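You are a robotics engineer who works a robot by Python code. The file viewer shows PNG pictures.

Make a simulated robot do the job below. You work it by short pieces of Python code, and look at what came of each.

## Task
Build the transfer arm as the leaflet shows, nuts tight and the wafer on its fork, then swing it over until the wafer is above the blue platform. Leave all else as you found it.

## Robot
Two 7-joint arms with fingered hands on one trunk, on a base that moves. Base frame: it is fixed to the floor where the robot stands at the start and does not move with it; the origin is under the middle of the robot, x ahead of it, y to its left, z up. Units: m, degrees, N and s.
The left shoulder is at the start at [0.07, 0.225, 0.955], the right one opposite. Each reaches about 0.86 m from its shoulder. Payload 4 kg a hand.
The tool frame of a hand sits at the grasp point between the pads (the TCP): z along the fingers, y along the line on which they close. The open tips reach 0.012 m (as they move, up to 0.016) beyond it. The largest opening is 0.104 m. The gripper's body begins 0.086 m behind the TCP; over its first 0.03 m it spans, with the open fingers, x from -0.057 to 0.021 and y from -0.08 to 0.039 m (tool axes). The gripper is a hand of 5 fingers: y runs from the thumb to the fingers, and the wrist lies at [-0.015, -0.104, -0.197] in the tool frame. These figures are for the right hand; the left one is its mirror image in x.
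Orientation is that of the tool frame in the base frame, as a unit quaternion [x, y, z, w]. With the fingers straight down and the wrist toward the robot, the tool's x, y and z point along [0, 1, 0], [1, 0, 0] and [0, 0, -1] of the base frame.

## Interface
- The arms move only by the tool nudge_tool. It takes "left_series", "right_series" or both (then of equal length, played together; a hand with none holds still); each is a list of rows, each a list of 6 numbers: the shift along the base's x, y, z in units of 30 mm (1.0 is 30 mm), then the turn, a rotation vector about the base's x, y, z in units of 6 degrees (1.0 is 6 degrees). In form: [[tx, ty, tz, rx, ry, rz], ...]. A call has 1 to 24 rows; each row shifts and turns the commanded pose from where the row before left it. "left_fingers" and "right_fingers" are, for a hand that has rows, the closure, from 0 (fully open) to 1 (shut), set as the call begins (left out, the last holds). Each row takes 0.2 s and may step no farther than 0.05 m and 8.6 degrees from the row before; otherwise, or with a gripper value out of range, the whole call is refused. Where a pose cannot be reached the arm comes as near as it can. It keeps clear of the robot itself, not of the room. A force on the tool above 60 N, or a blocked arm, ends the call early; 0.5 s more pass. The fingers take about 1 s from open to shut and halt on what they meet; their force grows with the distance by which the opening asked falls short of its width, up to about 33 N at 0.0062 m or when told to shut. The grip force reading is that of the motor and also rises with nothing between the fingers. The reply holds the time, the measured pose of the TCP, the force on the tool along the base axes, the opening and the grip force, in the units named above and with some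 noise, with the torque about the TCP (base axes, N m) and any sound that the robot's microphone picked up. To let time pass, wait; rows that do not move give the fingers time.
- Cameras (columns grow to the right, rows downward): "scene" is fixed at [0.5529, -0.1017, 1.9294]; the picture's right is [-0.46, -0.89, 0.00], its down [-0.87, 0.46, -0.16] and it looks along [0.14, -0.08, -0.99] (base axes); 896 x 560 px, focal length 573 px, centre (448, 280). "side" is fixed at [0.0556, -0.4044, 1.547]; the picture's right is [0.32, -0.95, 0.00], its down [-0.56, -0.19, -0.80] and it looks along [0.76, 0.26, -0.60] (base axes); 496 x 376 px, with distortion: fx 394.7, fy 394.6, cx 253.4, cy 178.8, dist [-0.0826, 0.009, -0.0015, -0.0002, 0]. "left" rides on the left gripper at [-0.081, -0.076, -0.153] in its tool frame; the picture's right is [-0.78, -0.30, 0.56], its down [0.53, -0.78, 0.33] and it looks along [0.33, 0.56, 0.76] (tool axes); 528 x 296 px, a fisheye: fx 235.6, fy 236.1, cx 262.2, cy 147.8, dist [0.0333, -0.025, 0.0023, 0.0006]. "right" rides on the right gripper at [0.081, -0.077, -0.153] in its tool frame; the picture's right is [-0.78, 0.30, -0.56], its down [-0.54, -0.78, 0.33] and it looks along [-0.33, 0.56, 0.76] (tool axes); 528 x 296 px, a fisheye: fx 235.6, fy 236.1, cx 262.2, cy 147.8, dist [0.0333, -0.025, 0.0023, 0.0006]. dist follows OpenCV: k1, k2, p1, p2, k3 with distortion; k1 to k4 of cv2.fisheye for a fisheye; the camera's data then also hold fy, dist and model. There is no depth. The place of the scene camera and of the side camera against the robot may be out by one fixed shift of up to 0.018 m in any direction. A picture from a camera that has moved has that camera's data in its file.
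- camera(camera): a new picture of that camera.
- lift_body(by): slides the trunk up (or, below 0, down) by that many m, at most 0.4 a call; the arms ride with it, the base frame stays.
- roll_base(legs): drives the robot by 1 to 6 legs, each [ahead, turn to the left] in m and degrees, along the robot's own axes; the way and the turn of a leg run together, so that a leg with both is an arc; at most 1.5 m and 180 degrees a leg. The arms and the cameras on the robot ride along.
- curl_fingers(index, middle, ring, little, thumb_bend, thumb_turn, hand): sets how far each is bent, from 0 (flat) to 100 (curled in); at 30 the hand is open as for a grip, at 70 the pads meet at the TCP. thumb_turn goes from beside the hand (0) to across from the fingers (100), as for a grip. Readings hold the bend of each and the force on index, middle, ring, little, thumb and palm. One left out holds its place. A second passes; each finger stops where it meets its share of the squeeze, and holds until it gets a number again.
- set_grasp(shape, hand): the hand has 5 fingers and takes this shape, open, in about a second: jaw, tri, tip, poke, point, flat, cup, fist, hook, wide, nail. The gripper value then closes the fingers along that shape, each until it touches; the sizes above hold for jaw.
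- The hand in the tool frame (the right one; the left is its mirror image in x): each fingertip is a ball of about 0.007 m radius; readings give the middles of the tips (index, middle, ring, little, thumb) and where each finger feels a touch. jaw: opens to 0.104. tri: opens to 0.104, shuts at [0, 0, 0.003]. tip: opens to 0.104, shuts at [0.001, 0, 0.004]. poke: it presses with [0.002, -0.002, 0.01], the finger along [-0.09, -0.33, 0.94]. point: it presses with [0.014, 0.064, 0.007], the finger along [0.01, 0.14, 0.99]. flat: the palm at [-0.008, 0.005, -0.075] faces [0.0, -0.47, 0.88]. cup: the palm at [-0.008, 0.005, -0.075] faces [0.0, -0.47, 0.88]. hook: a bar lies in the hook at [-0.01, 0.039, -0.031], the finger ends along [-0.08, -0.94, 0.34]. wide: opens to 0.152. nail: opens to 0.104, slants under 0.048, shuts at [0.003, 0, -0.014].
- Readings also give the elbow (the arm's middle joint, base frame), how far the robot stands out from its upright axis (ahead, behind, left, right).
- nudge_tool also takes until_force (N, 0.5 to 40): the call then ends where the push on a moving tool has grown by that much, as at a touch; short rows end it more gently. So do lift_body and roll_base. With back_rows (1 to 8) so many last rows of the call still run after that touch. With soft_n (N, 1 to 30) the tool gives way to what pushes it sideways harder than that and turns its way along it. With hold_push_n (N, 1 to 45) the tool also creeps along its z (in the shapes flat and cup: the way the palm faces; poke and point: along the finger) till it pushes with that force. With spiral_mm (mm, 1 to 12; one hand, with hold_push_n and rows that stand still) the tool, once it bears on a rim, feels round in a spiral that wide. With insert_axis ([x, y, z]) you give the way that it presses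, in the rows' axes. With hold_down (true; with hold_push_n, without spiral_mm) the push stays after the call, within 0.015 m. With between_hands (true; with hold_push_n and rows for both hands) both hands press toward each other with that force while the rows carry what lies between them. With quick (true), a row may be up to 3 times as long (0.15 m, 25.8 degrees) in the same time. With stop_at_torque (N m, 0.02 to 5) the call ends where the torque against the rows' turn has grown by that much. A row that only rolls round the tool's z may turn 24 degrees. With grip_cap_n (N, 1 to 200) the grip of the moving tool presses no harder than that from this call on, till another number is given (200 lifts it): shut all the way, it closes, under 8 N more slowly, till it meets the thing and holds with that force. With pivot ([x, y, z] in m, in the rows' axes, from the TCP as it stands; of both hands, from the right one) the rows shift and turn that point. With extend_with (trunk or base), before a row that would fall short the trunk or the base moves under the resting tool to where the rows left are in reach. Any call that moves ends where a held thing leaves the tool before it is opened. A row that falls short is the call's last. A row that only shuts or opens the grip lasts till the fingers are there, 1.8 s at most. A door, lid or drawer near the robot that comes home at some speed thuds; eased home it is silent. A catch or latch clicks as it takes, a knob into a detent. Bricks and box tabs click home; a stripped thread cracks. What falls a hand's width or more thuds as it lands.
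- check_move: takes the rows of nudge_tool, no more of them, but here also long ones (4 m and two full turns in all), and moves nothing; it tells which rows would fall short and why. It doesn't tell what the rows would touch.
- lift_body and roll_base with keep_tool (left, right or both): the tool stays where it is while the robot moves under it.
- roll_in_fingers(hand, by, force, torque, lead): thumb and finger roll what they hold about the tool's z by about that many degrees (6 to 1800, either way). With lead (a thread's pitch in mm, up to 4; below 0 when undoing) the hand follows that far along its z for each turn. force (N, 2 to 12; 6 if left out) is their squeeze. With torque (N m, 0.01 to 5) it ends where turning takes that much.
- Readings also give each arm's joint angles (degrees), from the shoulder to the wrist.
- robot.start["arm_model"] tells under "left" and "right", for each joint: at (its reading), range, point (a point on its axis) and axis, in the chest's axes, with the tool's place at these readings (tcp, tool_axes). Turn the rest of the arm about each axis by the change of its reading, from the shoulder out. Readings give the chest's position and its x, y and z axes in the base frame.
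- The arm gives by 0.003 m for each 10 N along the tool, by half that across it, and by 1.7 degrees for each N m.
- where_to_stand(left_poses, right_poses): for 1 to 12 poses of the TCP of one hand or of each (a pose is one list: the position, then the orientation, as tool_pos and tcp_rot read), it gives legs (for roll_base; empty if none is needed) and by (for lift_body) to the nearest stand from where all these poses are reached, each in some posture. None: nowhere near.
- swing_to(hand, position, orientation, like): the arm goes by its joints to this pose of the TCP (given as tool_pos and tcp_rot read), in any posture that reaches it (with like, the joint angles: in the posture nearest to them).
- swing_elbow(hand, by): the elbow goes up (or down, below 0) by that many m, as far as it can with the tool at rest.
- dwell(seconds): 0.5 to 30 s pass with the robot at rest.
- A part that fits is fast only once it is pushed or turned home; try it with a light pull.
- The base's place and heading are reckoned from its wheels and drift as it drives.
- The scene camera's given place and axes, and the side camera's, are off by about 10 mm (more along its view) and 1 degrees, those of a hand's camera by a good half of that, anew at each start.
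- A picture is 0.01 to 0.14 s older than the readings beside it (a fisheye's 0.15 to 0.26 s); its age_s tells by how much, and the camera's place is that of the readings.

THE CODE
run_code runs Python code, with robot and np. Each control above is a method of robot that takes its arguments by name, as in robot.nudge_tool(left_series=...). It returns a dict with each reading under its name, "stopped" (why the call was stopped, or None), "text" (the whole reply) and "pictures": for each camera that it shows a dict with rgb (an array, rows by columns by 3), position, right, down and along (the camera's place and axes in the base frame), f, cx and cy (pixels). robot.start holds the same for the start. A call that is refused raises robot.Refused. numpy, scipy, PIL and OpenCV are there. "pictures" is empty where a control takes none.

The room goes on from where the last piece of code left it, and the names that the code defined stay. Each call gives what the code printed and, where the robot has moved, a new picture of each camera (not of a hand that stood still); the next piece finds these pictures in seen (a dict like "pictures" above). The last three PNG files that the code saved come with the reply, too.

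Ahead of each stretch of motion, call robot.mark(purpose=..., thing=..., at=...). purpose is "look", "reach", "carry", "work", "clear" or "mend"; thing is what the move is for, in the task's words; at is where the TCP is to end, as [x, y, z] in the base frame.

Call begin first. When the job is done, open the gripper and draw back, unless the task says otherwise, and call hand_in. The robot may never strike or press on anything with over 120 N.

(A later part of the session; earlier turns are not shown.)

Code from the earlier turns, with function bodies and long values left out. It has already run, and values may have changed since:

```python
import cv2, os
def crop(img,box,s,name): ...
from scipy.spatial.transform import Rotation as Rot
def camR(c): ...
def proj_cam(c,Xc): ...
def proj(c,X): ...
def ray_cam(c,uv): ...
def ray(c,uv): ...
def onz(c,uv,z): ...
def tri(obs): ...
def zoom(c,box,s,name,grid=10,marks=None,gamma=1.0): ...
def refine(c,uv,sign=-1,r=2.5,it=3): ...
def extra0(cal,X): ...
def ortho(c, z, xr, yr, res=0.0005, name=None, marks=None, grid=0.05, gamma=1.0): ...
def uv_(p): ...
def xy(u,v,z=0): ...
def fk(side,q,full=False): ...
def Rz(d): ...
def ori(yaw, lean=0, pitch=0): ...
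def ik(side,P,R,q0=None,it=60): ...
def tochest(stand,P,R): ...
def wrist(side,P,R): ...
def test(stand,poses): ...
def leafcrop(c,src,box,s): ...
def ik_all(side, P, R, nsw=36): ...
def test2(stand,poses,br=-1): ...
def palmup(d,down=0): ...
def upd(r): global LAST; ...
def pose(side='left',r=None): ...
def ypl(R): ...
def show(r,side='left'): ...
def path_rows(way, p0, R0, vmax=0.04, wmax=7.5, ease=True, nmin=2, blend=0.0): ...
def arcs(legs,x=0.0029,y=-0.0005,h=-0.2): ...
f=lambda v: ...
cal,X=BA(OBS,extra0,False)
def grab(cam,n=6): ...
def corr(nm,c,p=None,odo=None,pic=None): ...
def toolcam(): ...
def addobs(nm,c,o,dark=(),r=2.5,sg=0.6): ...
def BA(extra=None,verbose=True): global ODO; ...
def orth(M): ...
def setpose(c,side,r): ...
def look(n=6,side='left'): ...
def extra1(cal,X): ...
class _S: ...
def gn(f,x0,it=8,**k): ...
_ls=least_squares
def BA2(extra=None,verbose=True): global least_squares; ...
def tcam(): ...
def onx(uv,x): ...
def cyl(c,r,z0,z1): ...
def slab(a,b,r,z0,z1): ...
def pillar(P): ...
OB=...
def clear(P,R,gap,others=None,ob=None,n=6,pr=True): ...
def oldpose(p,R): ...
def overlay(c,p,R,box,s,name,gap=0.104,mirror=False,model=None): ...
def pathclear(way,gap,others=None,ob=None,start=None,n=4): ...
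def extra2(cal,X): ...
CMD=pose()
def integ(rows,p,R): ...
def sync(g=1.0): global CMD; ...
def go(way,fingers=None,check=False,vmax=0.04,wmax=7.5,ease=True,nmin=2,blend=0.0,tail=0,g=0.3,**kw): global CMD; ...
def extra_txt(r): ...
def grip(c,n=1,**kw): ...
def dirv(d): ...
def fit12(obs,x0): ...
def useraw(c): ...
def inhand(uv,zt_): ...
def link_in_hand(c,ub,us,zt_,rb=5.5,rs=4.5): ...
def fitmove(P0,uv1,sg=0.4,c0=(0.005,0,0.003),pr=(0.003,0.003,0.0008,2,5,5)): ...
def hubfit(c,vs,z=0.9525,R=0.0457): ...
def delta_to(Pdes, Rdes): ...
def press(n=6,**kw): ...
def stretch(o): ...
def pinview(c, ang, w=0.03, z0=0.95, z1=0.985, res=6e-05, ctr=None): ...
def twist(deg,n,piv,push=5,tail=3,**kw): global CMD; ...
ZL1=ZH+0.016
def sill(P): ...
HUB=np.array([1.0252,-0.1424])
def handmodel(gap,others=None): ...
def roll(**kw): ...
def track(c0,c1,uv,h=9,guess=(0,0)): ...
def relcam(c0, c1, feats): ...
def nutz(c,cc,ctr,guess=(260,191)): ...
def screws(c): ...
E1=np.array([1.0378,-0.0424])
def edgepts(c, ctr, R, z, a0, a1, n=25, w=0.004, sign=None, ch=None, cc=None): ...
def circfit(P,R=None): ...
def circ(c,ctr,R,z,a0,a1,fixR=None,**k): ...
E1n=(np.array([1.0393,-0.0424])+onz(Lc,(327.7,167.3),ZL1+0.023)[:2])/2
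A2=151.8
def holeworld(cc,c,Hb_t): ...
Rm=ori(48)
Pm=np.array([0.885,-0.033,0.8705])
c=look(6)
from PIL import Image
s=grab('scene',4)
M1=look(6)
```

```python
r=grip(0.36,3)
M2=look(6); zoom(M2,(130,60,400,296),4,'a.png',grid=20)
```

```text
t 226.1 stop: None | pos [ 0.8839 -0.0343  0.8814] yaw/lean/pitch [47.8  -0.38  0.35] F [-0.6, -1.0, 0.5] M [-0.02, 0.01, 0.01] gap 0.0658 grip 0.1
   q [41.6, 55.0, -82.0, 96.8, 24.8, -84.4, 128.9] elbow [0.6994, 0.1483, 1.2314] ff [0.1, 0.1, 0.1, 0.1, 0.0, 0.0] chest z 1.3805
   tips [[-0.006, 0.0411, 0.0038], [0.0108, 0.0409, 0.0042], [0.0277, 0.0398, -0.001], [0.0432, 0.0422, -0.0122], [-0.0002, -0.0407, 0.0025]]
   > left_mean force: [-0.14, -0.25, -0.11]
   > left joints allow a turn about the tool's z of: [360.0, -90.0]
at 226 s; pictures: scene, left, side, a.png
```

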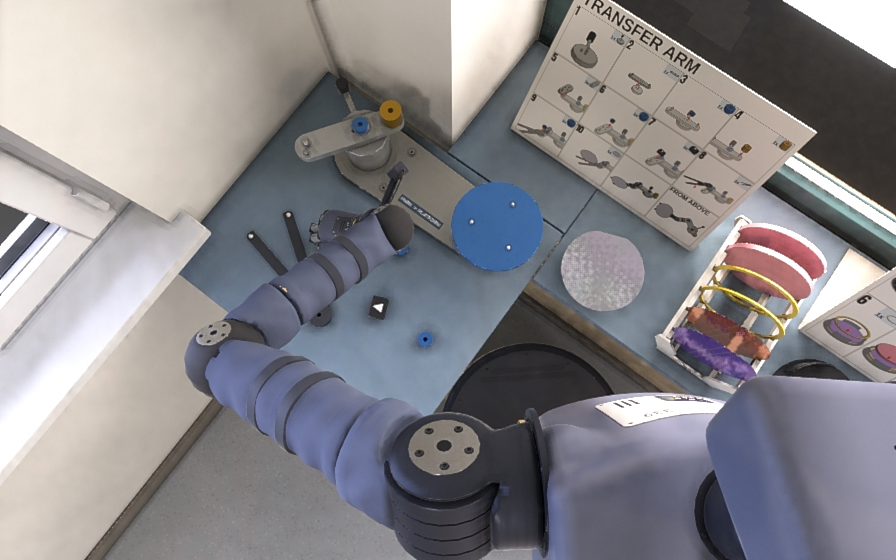

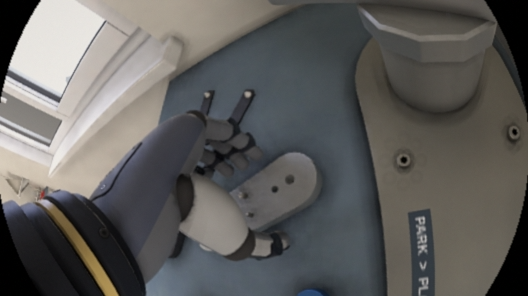

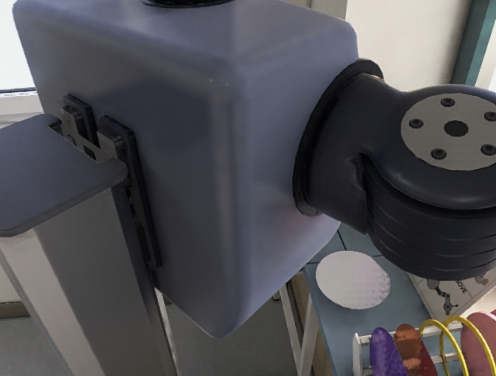

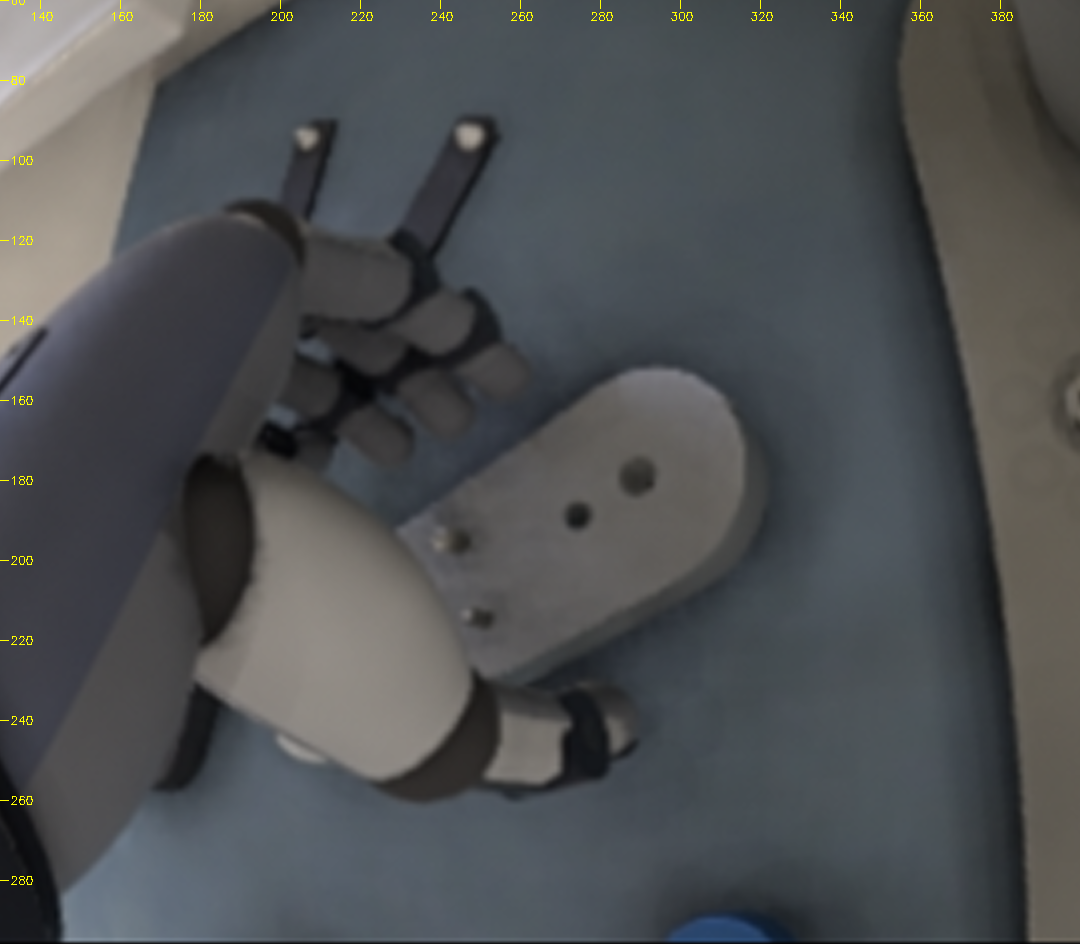

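```python
cM2=corr('left',M2)
b=refine(M2,(289,179),-1,5.5); s_=refine(M2,(274,189),-1,4.5)
for z in (0.869,0.871,0.873):
    B=onz(cM2,b,z); S_=onz(cM2,s_,z)
    p1=onz(cM2,(244.5,195),z); p2=onz(cM2,(250.5,214.5),z)
    print(z,np.round(B,4),np.linalg.norm(S_-B),np.degrees(np.arctan2(*(S_-B)[1::-1])),np.degrees(np.arctan2(*((p1+p2)/2-B)[1::-1])),np.linalg.norm((p1+p2)/2-B),np.linalg.norm(p1-p2))
B=onz(cM2,b,0.871)
ortho(cM2,0.871,(B[0]-0.08,B[0]+0.04),(B[1]-0.04,B[1]+0.08),res=0.00015,name='o.png',grid=0.02,marks=[B,pose()[0]])
```

```text
0.869 [ 0.9035 -0.047   0.869 ] 0.016135212899326574 139.3372680183802 137.96756663168713 0.04726406900296445 0.0204323877271249
0.871 [ 0.9034 -0.0483  0.871 ] 0.015947084980669747 139.33726801838048 137.96756663168716 0.046712995336675424 0.020194157057329593
0.873 [ 0.9033 -0.0495  0.873 ] 0.015758957062012722 139.33726801838037 137.96756663168708 0.04616192167038632 0.01995592638753438
at 226 s; pictures: o.png
```

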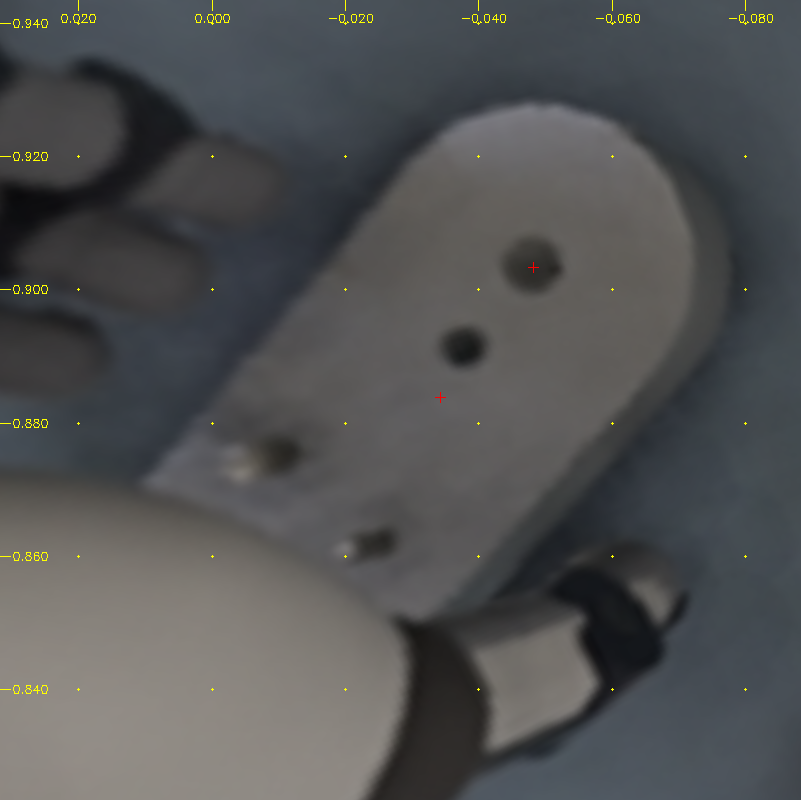

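```python
B=onz(cM2,b,0.871); aL=139.2
Pg=B+0.008*dirv(aL); Pg[2]=0.8700; Rg=ori(aL-90)
clear(Pg,Rg,0.066)
robot.mark(purpose='mend',thing='short link',at=[float(x) for x in Pg])
r=go([delta_to(Pg,Rg)],vmax=0.012,tail=1)
M3=look(6); zoom(M3,(130,60,400,296),4,'a.png',grid=20)
print(Pg)
```

```text
[(2.0, 'table', 'idxtip'), (50.7, 'plate', 'thIP'), (79.0, 'L1', 'idxMCP'), (83.1, 'weight', 'cam'), (88.2, 'hub', 'cam'), (95.7, 'platform', 'wrist')]
t 227.4 stop: None | pos [ 0.8998 -0.0408  0.8696] yaw/lean/pitch [49.65  0.4  -0.1 ] F [-1.2, 0.5, 3.7] M [0.16, -0.03, 0.05] gap 0.0653 grip 0.0
   q [41.7, 52.1, -81.0, 91.3, 25.5, -82.6, 128.5] elbow [0.7041, 0.1345, 1.2215] ff [0.7, 3.2, 0.0, 0.0, 0.0, 0.0] chest z 1.3806
   meas-cmd mm [ 2.6  1.9 -0.2] deg [-0.33 -0.24  0.45]
   > left_touch: [[-0.0095, 0.0435, 0.0104], [0.0105, 0.0402, 0.0106], -, -, -]
   > left joints allow a turn about the tool's z of: [360.0, -100.0]
[ 0.89735323 -0.04302264  0.87      ]
at 227 s; pictures: scene, left, side, a.png
```

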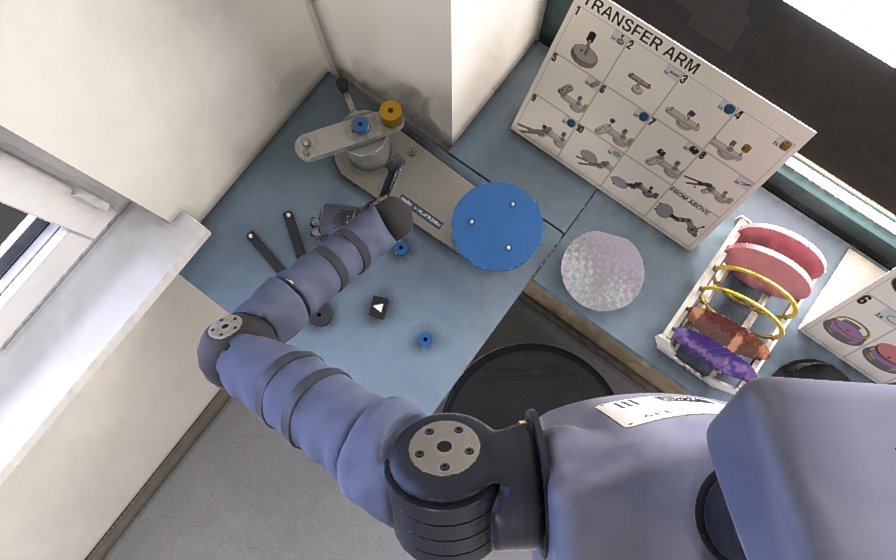

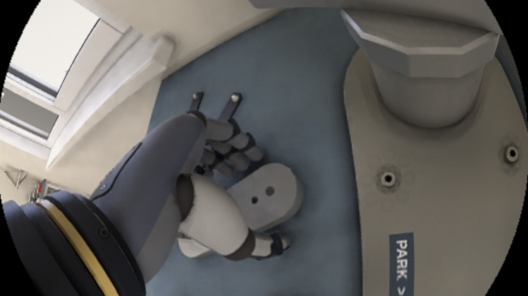

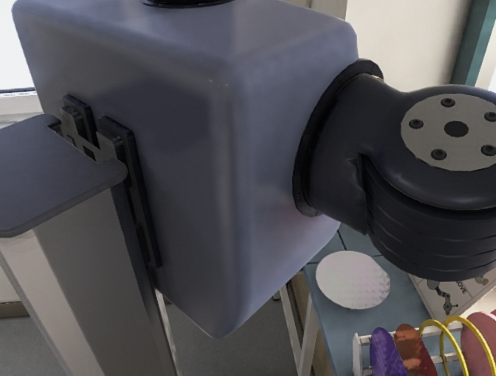

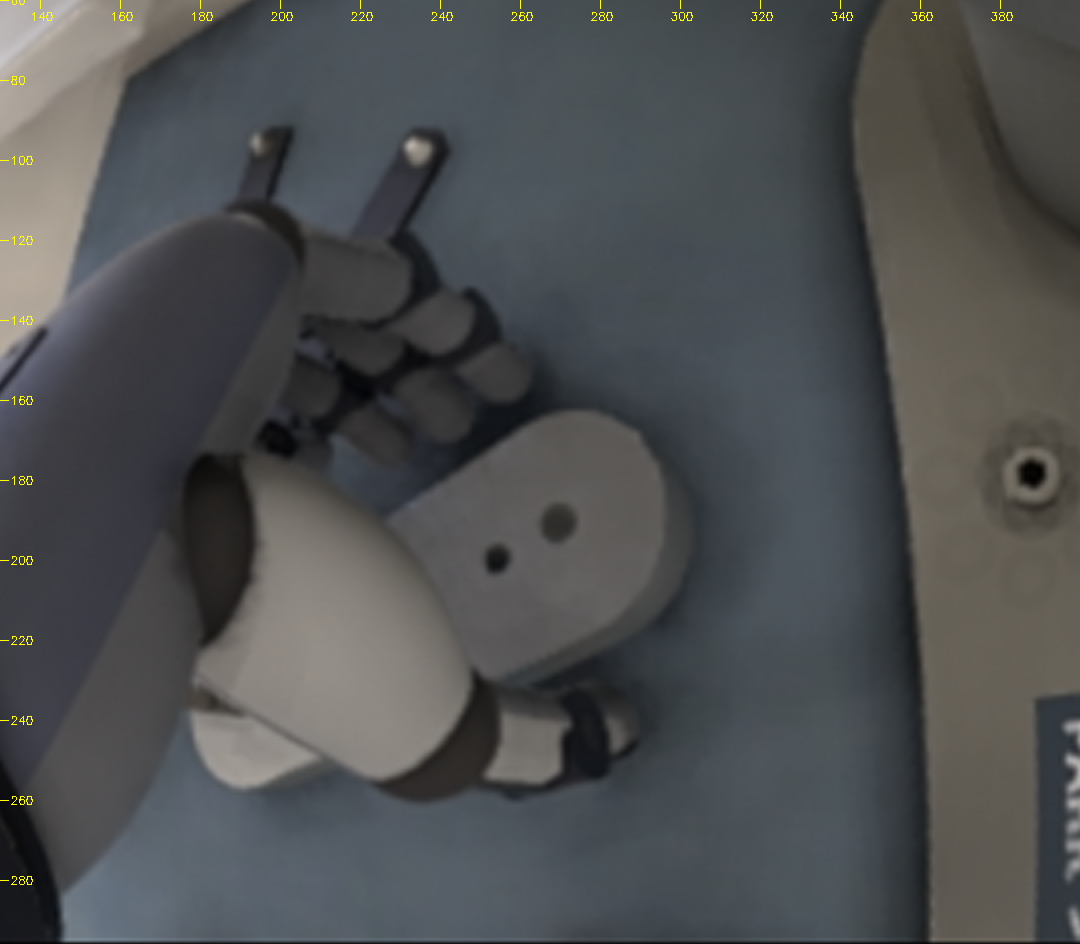

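```python
B_,S2_=link_in_hand(M3,(269,190),(254,199.5),-0.0034)
p,R=pose()
r=go([(CMD[0]+[0,0,0.0012]+R[:,1]*B_[1]*0.7,CMD[1])],fingers=1.0,nmin=2,tail=4,grip_cap_n=33)
print(r['left_fingertips'],r['left_touch'])
M4=look(8); zoom(M4,(160,120,320,280),6,'a.png',grid=10)
```

```text
px [269.42 190.77] [254.13 199.83] hole [-0.0094 -0.0034 -0.0034] spacing 0.0159 angle from tool x -0.15
t 229.1 stop: None | pos [ 0.8989 -0.0415  0.8696] yaw/lean/pitch [49.5   0.55 -0.16] F [0.1, 1.0, 3.9] M [0.09, -0.09, 0.01] gap 0.0419 grip 32.9
   q [41.6, 52.1, -81.0, 91.7, 25.3, -82.7, 128.7] elbow [0.7058, 0.137, 1.2203] ff [15.5, 6.7, 2.5, 0.0, 20.3, 0.0] chest z 1.3806
   meas-cmd mm [ 2.5  2.5 -1.3] deg [-0.38 -0.24  0.17]
   > left_mean force: [0.76, 0.65, 3.27]
   > left_touch: [[-0.0074, 0.025, 0.0066], [0.0108, 0.0223, 0.0049], [0.0271, 0.0227, -0.0003], -, [-0.001, -0.0234, 0.0028]]
   > left joints allow a turn about the tool's z of: [360.0, -100.0]
[[-0.0057, 0.0281, 0.0049], [0.0118, 0.028, 0.004], [0.0289, 0.0265, -0.0007], [0.0429, 0.0255, -0.0114], [-0.0009, -0.0289, 0.0028]] [[-0.0074, 0.025, 0.0066], [0.0108, 0.0223, 0.0049], [0.0271, 0.0227, -0.0003], None, [-0.001, -0.0234, 0.0028]]
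at 229 s; pictures: scene, left, side, a.png
```

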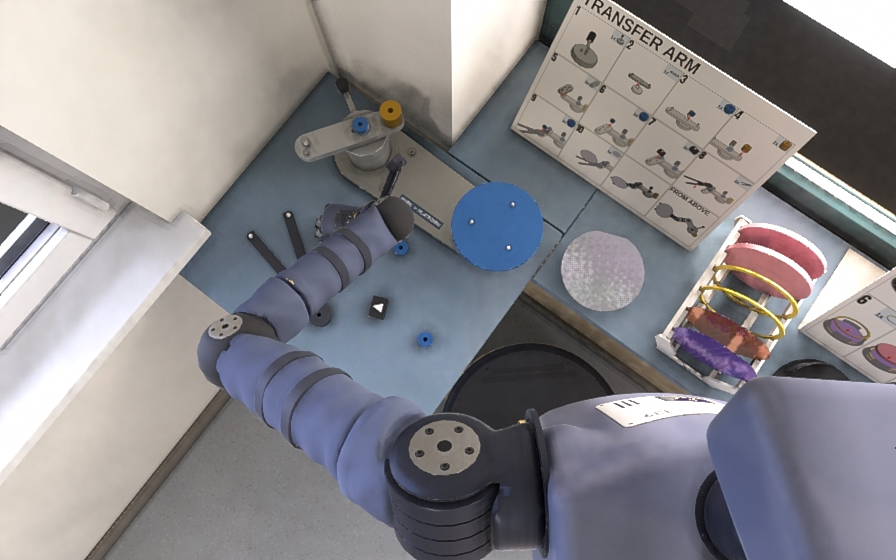

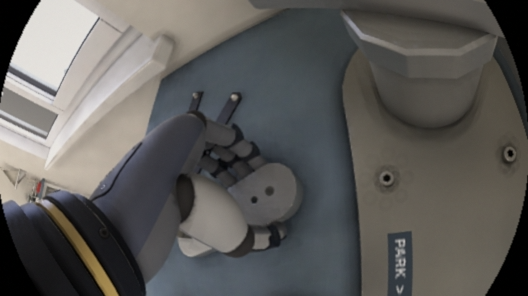

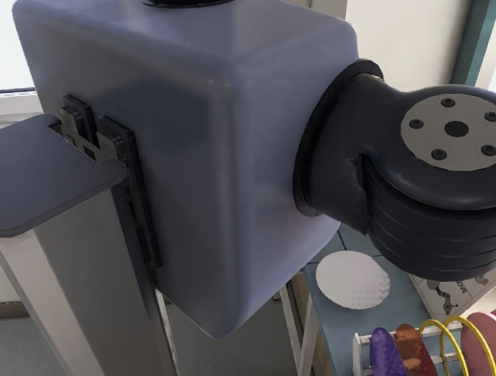

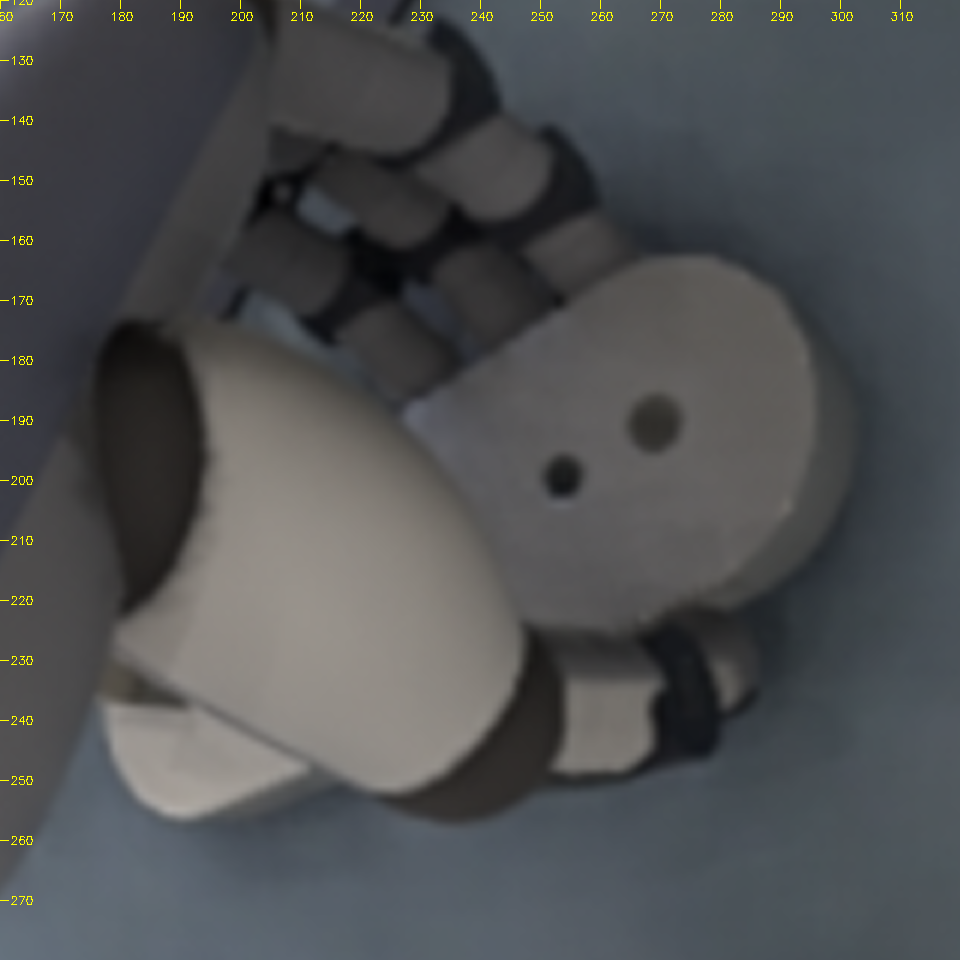

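```python
tc=tcam(); print(tc['position'])
for zt in (-0.0034,-0.0014,0.0):
    Bh,Sh=link_in_hand(M4,(269,190),(254,199.5),zt)
    P=edgepts(M4,Bh,0.024,zt,95,245,n=30,cc=tc,w=0.003)
    f=lambda x:(np.linalg.norm(P-x[:2],axis=1)-x[2])*1000
    s=_ls(f,[*Bh[:2],0.024],x_scale=1e-3,loss='soft_l1',f_scale=0.2); print('  near circle',np.round(s.x,4),np.round(f(s.x),1), 'R from hole',np.median(np.linalg.norm(P-Bh[:2],axis=1)))
zoom(M4,(160,120,320,280),6,'a.png',grid=10,marks=proj(tc,np.c_[P,np.full(len(P),zt)]))
for uv in [(177.5,238),(179,247),(184,253.5),(190,256),(196,254.5),(211,248),(180,237),(191,238)]:
    print(uv,np.round(inhand(uv,-0.002),4))
print(E1,E1n,A2,ZL1)
```

```text
[-0.08383194 -0.07925566 -0.16017251]
px [269.03 190.65] [253.78 199.5 ] hole [-0.0092 -0.0031 -0.0034] spacing 0.0159 angle from tool x 0.42
  near circle [-0.0095 -0.0032  0.0235] [-0.1 -0.1  0.   0.4  0.1 -0.1 -0.1  0.   0.2 -0.1 -0.1 -0.2  0.   0.3
  0.2 -0.   0.   0.2 -0.2  0.  -0.1 -0.2 -0.2  0.2 -0.2 -0.   0.   0.2
  0.1 -0. ] R from hole 0.023749999999999983
px [269.03 190.65] [253.78 199.5 ] hole [-0.0082 -0.0022 -0.0014] spacing 0.0161 angle from tool x 0.42
  near circle [-0.0086 -0.0023  0.0238] [-0.1 -0.1  0.   0.4  0.1 -0.1 -0.1  0.   0.2 -0.1 -0.  -0.2  0.   0.3
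  0.2 -0.   0.   0.2 -0.2  0.  -0.1 -0.2 -0.2  0.1 -0.2  0.1 -0.   0.2
  0.  -0. ] R from hole 0.02404999999999998
px [269.03 190.65] [253.78 199.5 ] hole [-0.0075 -0.0015  0.    ] spacing 0.0162 angle from tool x 0.42
  near circle [-0.0079 -0.0016  0.024 ] [-0.2 -0.1  0.1  0.3  0.1 -0.1 -0.2  0.1  0.2 -0.1 -0.1 -0.2 -0.   0.3
  0.3 -0.1  0.   0.2 -0.1  0.  -0.1 -0.2 -0.2  0.1 -0.3  0.1 -0.   0.3
  0.   0. ] R from hole 0.02429999999999998
(177.5, 238) [ 0.1129  0.002  -0.002 ]
(179, 247) [ 0.113  -0.0082 -0.002 ]
(184, 253.5) [ 0.1067 -0.0173 -0.002 ]
(190, 256) [ 0.0982 -0.0225 -0.002 ]
(196, 254.5) [ 0.0889 -0.0236 -0.002 ]
(211, 248) [ 0.067 -0.024 -0.002]
(180, 237) [ 0.1084  0.0016 -0.002 ]
(191, 238) [ 0.0913 -0.0054 -0.002 ]
[ 1.0378 -0.0424] [ 1.03924711 -0.04233146] 151.8 0.9675
at 229 s; pictures: a.png
```

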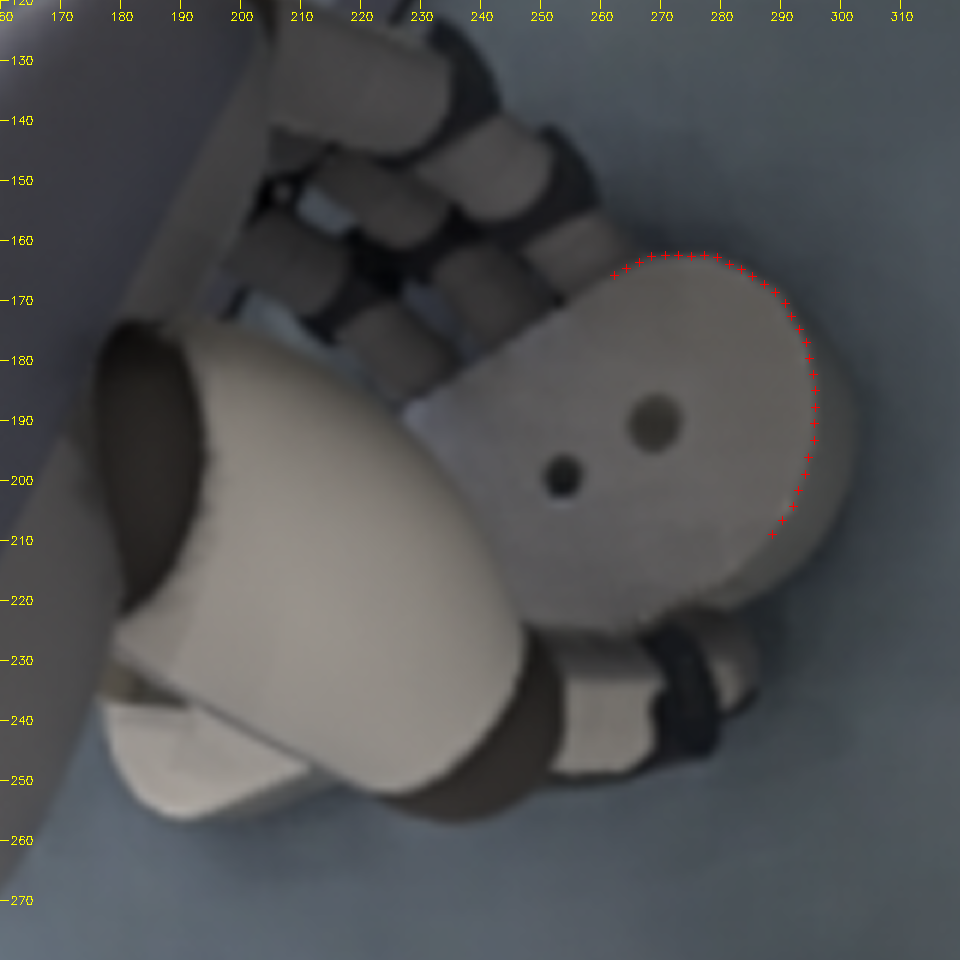

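```python
ZTL=-0.001
def linkfeat(c,gb=(269,190.6),gs=(253.8,199.5),far=(0.092,-0.002),pr=True):
    tc=tcam(); b=refine(c,gb,-1,5.5); s=refine(c,gs,-1,4.5)
    ctr=np.array(far)
    for i in range(3):
        P=edgepts(c,ctr,0.0215,ZTL,-85,-8,n=16,cc=tc,w=0.004,sign=-1)
        f=lambda x:(np.linalg.norm(P-x[:2],axis=1)-0.0215)*1000
        q=_ls(f,ctr,x_scale=1e-3,loss='soft_l1',f_scale=0.2); ctr=q.x
    if pr: print('px',np.round(b,2),np.round(s,2),'far',np.round(ctr,4),np.round(f(ctr),1))
    return np.array([b,s,proj(tc,np.array([[*ctr,ZTL]]))[0]])
U0=linkfeat(M4); P0=np.array([inhand(u,ZTL) for u in U0]); print(P0)
aT=np.degrees(np.arctan2(*(P0[2]-P0[0])[1::-1])); print('axis in tool',aT)
Rh=ori(A2-90+aT)
print(np.degrees(np.arctan2(*(Rh@(P0[2]-P0[0]))[1::-1])))
E1m=np.array([1.0388,-0.0424,0])
Ph=E1m+0.03*dirv(A2)-Rh@P0[0]; Ph[2]=1.0085
p,R=pose()
way=[(p+[0,0,0.035],R),(np.array([p[0]+0.03,p[1]+0.004,0.975]),ori(55)),(Ph+[-0.03,0,0],ori(60)),(Ph,Rh)]
pathclear(way,0.048)
print(Ph)
robot.mark(purpose='carry',thing='short link',at=[float(x) for x in Ph])
r=go(way,vmax=0.025,blend=0.7,tail=2)
M5=look(8); zoom(M5,(160,100,380,280),5,'a.png',grid=10)
```

```text
px [269.03 190.65] [253.78 199.5 ] far [ 0.0932 -0.0016] [ 0.3  0.3  0.1 -0.1 -0.1 -0.1 -0.3 -0.1  0.  -0.1 -0.3 -0.2  0.2  0.5
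  0.1  0. ]
[[-0.00800747 -0.0019688  -0.001     ]
 [ 0.00812616 -0.00184987 -0.001     ]
 [ 0.09321662 -0.0016383  -0.001     ]]
axis in tool 0.1870683340044782
151.8
[(11.0, 'table', 'midtip', [0.899, -0.042, 0.879]), (35.5, 'L1', 'thtip', [1.006, -0.023, 1.008]), (35.7, 'L1stud', 'idxtip', [1.006, -0.023, 1.008]), (55.5, 'plate', 'thtip', [0.899, -0.042, 0.879])]
[ 1.00621626 -0.02272447  1.0085    ]
t 231.6 stop: None | pos [ 1.0058 -0.022   1.0035] yaw/lean/pitch [62.12  0.39 -0.61] F [-1.1, 0.4, -2.1] M [-0.07, -0.1, 0.01] gap 0.0345 grip 32.9
   q [57.5, 52.4, -72.4, 82.0, 38.9, -94.4, 116.2] elbow [0.742, 0.1208, 1.268] ff [18.2, 9.7, 5.0, 0.0, 32.8, 0.0] chest z 1.3802
   meas-cmd mm [-0.4  0.7 -5. ] deg [-0.72 -0.06  0.13]
   > left_mean force: [0.41, 0.18, -2.57]
   > left_touch: [[-0.0044, 0.0245, 0.0045], [0.0111, 0.0229, 0.0044], [0.0275, 0.0223, 0.0003], -, [-0.0003, -0.0234, 0.0029]]
   > left joints allow a turn about the tool's z of: [90.0, -80.0]
at 232 s; pictures: scene, left, side, a.png
```

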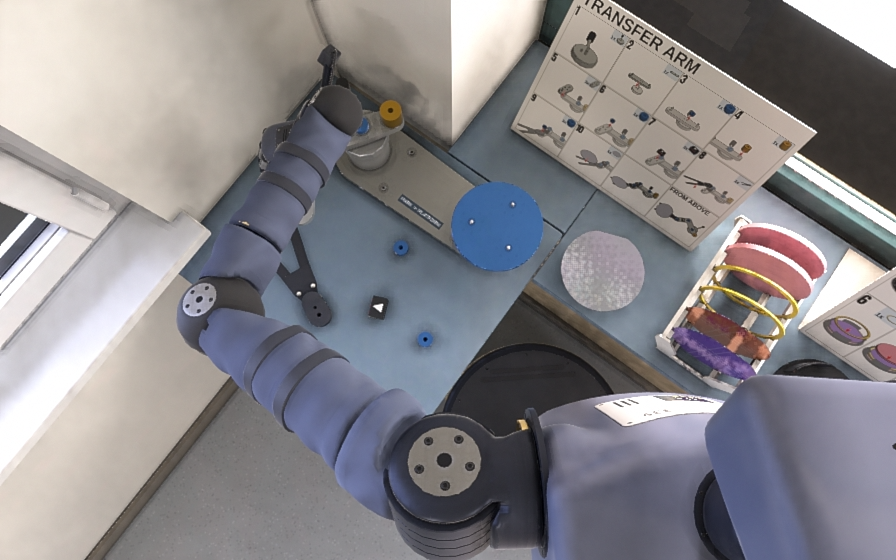

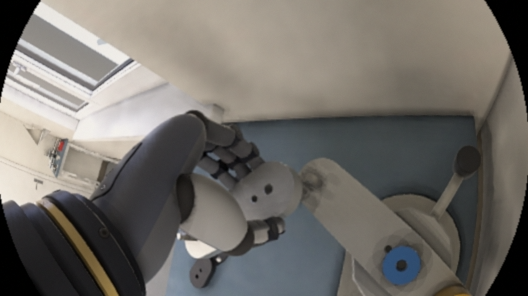

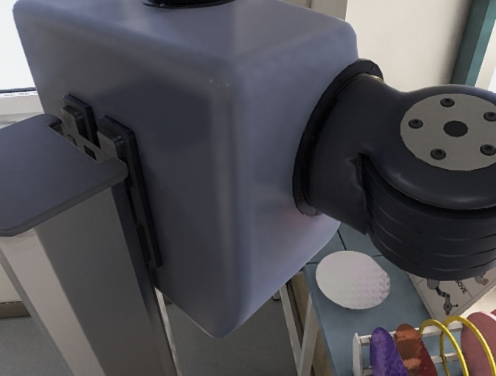

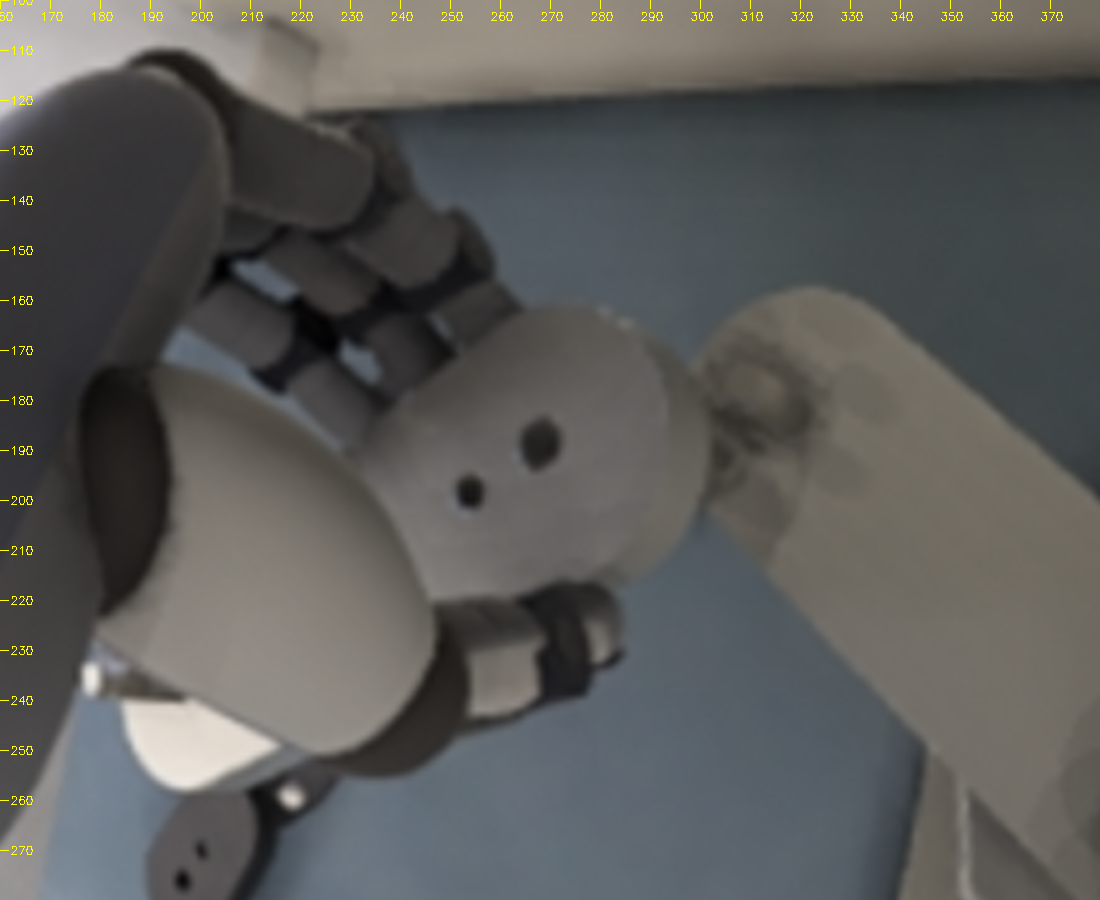

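```python
U5=linkfeat(M5,(268,188.7),(254,198.5),far=(0.085,-0.003))
T5,dR5=fitmove(P0,U5,0.3,pr=(0.003,0.003,0.001,6,10,5))
tc=tcam()
def outline(T):
    a=np.radians(np.linspace(90,270,25)); n=P0[0]+0.024*np.c_[np.cos(a),np.sin(a),0*a]
    a=np.radians(np.linspace(-90,10,12)); f=P0[2]+0.0215*np.c_[np.cos(a),np.sin(a),0*a]
    return proj(tc,T(np.r_[n,f,n[6:]+[0,0,0.014]]))
o=zoom(M5,(160,130,340,280),6,None,grid=10,gamma=0.8)
for u in outline(T5): cv2.circle(o,(int(round((u[0]-160)*6)),int(round((u[1]-130)*6))),1,(255,0,0),-1)
Image.fromarray(o).save('a.png')
o=zoom(M5,(285,150,345,210),14,None,grid=10); Image.fromarray(stretch(o)).save('b.png')
```

```text
px [268.01 188.74] [254.06 198.41] far [ 0.0826 -0.0066] [-0.3 -0.1 -0.1 -0.   0.1  0.2  0.2  0.1  0.1 -0.  -0.  -0.  -0.1  0.1
 -0.4 -0. ]
move mm [-0.8  1.  -0. ] deg [ 0.35 -6.04 -1.09] res [-0.   0.2  0.1 -0.2 -0.   0. ]
at 232 s; pictures: a.png, b.png
```

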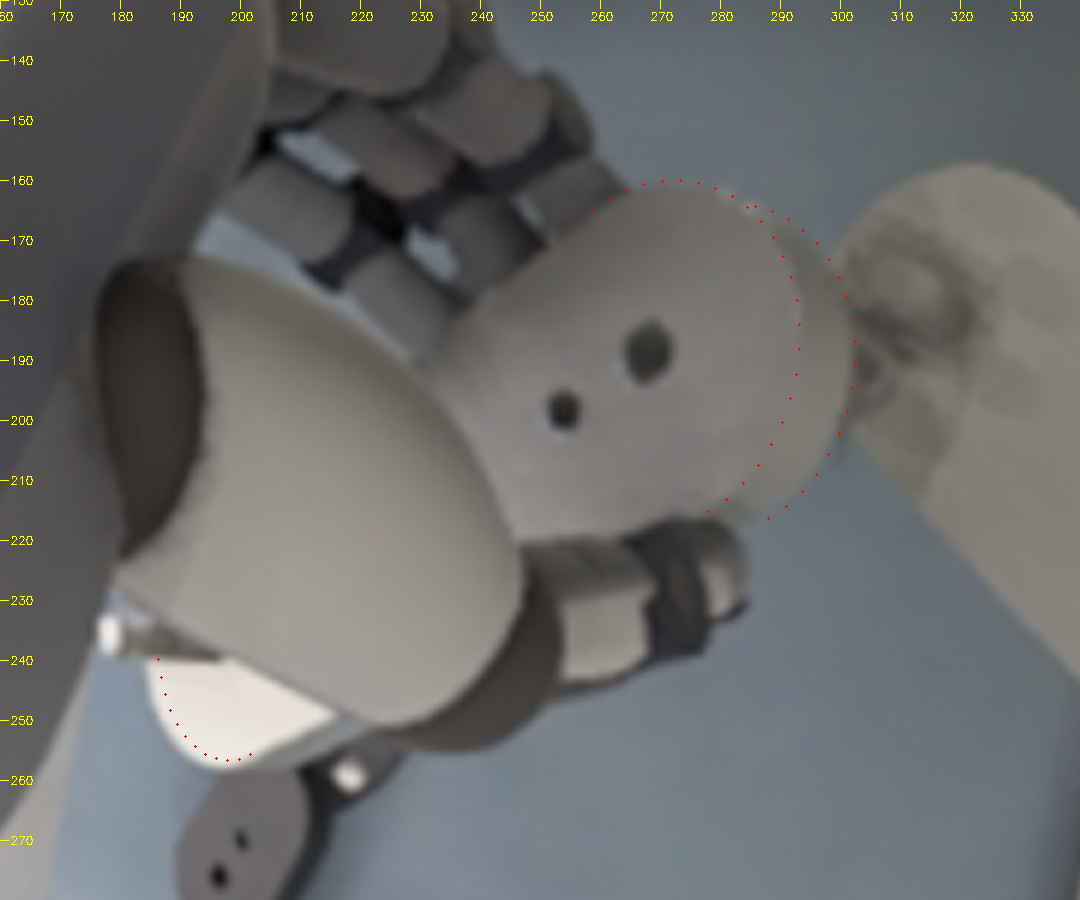

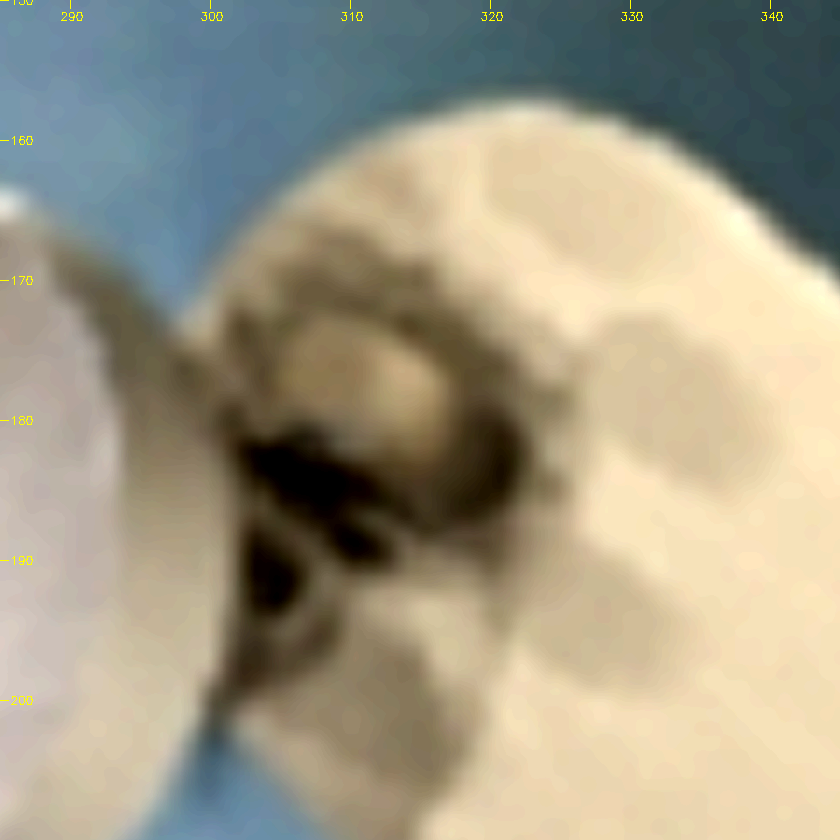

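```python
from scipy.ndimage import gaussian_filter1d
def arc(c,R,a0,a1,n,dz=0):
    a=np.radians(np.linspace(a0,a1,n)); N=np.c_[np.cos(a),np.sin(a),0*a]; return np.array(c)+R*N+[0,0,dz],N
def Tx(x,P,c0): return (P-c0)@Rot.from_rotvec(np.radians(x[3:])).as_matrix().T+c0+x[:3]
def edgefit(c,cam,Pm_,Nm_,pts,uvs,x0,c0,pr=(0.003,0.003,0.002,6,10,5),w=2.0,it=4,sg=0.3,xp=None):
    x=np.array(x0,float); g=c['f32']; xp=np.zeros(6) if xp is None else np.array(xp)
    for k in range(it):
        u=proj(cam,Tx(x,Pm_,c0)); 
        Tn=np.cross([0,0,1.],Nm_); t=proj(cam,Tx(x,Pm_+0.0003*Tn,c0))-u; t/=np.linalg.norm(t,axis=1)[:,None]; n=np.c_[t[:,1],-t[:,0]]
        ss=np.arange(-w-2,w+2.01,0.1); Q=(u[:,None,:]+ss[None,:,None]*n[:,None,:]).astype(np.float32)
        v=cv2.remap(g,Q[...,0],Q[...,1],cv2.INTER_CUBIC); d=np.linalg.norm(gaussian_filter1d(v,5,axis=1,order=1),axis=2); d[:,np.abs(ss)>w]=0
        j=d.argmax(1); E=u+ss[j][:,None]*n; wt=np.clip(d.max(1)/0.8,0.1,1)
        def f(x):
            r=((proj(cam,Tx(x,Pm_,c0))-E)*n).sum(1)*wt/(sg*1.5)
            r2=((proj(cam,Tx(x,pts,c0))-uvs)/(sg*0.6)).ravel() if len(pts) else []
            return np.r_[r,r2,(x-xp)/np.array(pr)]
        s=_ls(f,x,x_scale=pr,loss='soft_l1'); x=s.x
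    sd=np.sqrt(np.diag(np.linalg.inv(s.jac.T@s.jac)))
    print('fit mm',np.round(x[:3]*1000,2),'deg',np.round(x[3:],2),'sd',np.round(sd[:3]*1000,1),np.round(sd[3:],1),'rms',np.round(np.sqrt((f(x)**2).mean()),2)); return x,E
parts=[arc(P0[0],0.024,95,245,26),arc(P0[0],0.024,160,245,14,0.014),arc(P0[2],0.0215,-88,-10,16)]
Pm_=np.vstack([a for a,b in parts]); Nm_=np.vstack([b for a,b in parts])
# side edges of the top face
e1=np.array([P0[0]+[s,0.024-0.025*s,0] for s in np.linspace(0.003,0.03,8)]); e2=np.array([P0[0]+[s,-0.024+0.025*s,0] for s in np.linspace(0.078,0.1,6)])
Pm_=np.vstack([Pm_,e1,e2]); Nm_=np.vstack([Nm_,[[0,1,0]]*8,[[0,-1,0]]*6])
x4,E4=edgefit(M4,tc,Pm_,Nm_,P0[:2],U0[:2],np.zeros(6),P0[0])
x5,E5=edgefit(M5,tc,Pm_,Nm_,P0[:2],U5[:2],[-0.0004,0.001,-0.0013,0.3,-6,-1],P0[0])
o=zoom(M5,(160,130,340,280),6,None,grid=10,gamma=0.8)
for u in proj(tc,Tx(x5,Pm_,P0[0])): cv2.circle(o,(int(round((u[0]-160)*6)),int(round((u[1]-130)*6))),1,(255,0,0),-1)
for u in E5: cv2.circle(o,(int(round((u[0]-160)*6)),int(round((u[1]-130)*6))),1,(0,255,0),-1)
Image.fromarray(o).save('a.png')
cM5=corr('left',M5)
ce,_=circ(M5,E1m,0.0242,ZL1,-20,130,cc=cM5); ce2,_=circ(M5,E1m,0.0242,ZL1,-20,130,fixR=0.0242,cc=cM5)
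for z in (0.989,0.9905,0.992): print(z,onz(cM5,(309,176.7),z))
print(proj(cM5,np.array([[*ce2,ZL1],[*ce2,0.9905]])))
```

```text
fit mm [0.57 0.75 1.42] deg [-1.28  0.61 -0.34] sd [0.3 0.4 0.7] [0.6 0.3 0.2] rms 0.81
fit mm [1.07 2.78 1.78] deg [-1.93 -3.65 -2.43] sd [0.3 0.3 0.7] [0.7 0.3 0.2] rms 0.94
circle [ 1.0378 -0.0447] 0.0254 res 0.62
circle [ 1.0377 -0.0447] 0.0242 res 0.53
0.989 [ 1.039205   -0.04257079  0.989     ]
0.9905 [ 1.03923463 -0.04330904  0.9905    ]
0.992 [ 1.03926427 -0.0440473   0.992     ]
[[318.70308651 184.76480038]
 [309.17293497 179.10298649]]
at 232 s; pictures: a.png
```

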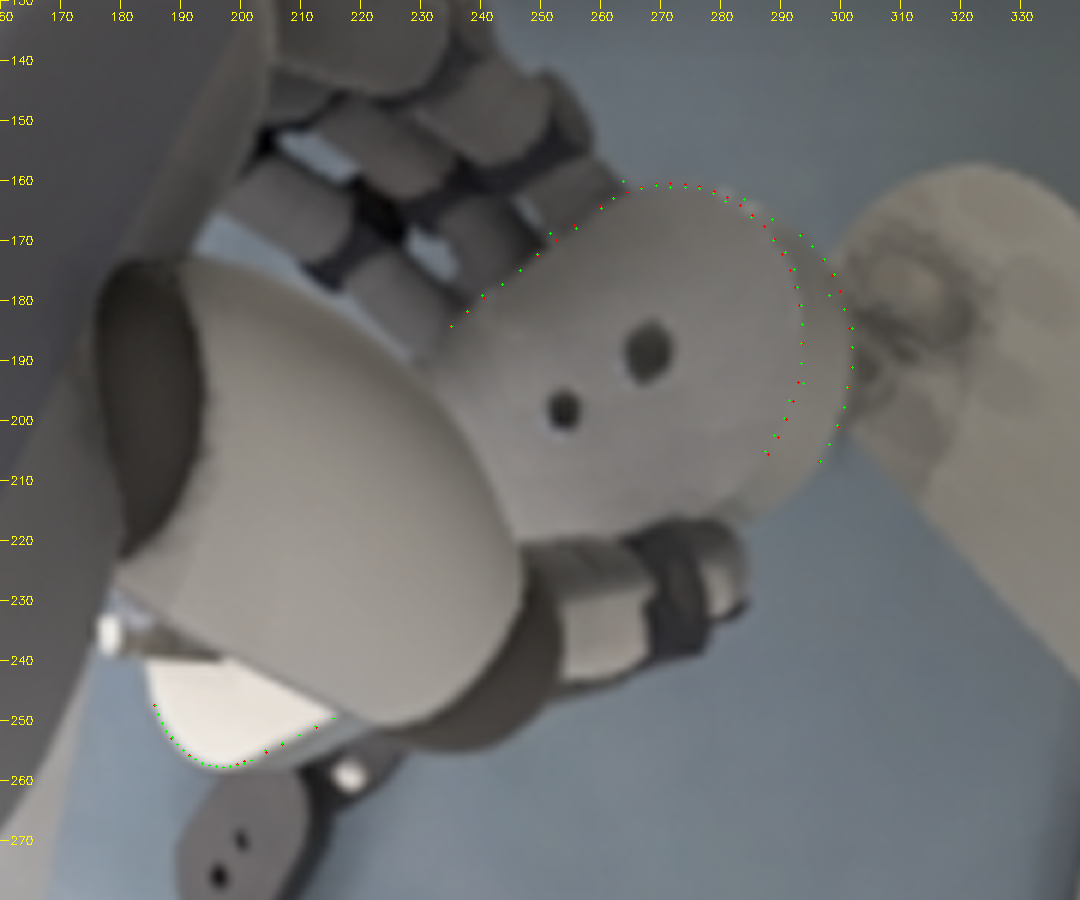

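```python
P=edgepts(M5,E1m,0.0242,ZL1,-10,140,n=31,cc=cM5,w=0.003,sign=-1,ch=(1,0,-0.7))
f=lambda x:(np.linalg.norm(P-x[:2],axis=1)-x[2])*1000
s=_ls(f,[*E1m[:2],0.024],x_scale=1e-3,loss='soft_l1',f_scale=0.2); print(np.round(s.x,4),np.round(f(s.x),1))
f2=lambda x:(np.linalg.norm(P-x[:2],axis=1)-0.0242)*1000
s2=_ls(f2,E1m[:2],x_scale=1e-3,loss='soft_l1',f_scale=0.2); print(np.round(s2.x,4),np.round(f2(s2.x),1))
o=ortho(cM5,ZL1,(0.99,1.08),(-0.17,-0.0),res=0.00015,grid=0.02,marks=list(P)+[s2.x,HUB])
Image.fromarray(stretch(o)).save('o.png')
u=refine(M5,(401.5,265.5),-1,6); print(u,onz(cM5,u,0.984),HUB)
```

```text
[ 1.0383 -0.0446  0.0249] [-0.1 -0.2 -0.1 -0.1 -0.  -0.   0.4  0.5  0.2  0.1  0.1  0.2  0.1  0.3
 -0.1 -0.2  0.1 -0.5  0.  -0.3 -0.2 -0.3 -0.5  2.9  0.9 -0.2  3.2 -1.
 -0.7  1.9  2.3]
[ 1.0388 -0.0441] [ 0.1 -0.   0.  -0.   0.  -0.1  0.4  0.4  0.1 -0.  -0.   0.1 -0.   0.2
 -0.2 -0.3  0.  -0.5  0.  -0.3 -0.1 -0.1 -0.4  3.1  1.2  0.1  3.6 -0.5
 -0.2  2.5  2.9]
[400.8954511  265.46298005] [ 1.02425009 -0.14199476  0.984     ] [ 1.0252 -0.1424]
at 232 s; pictures: o.png
```

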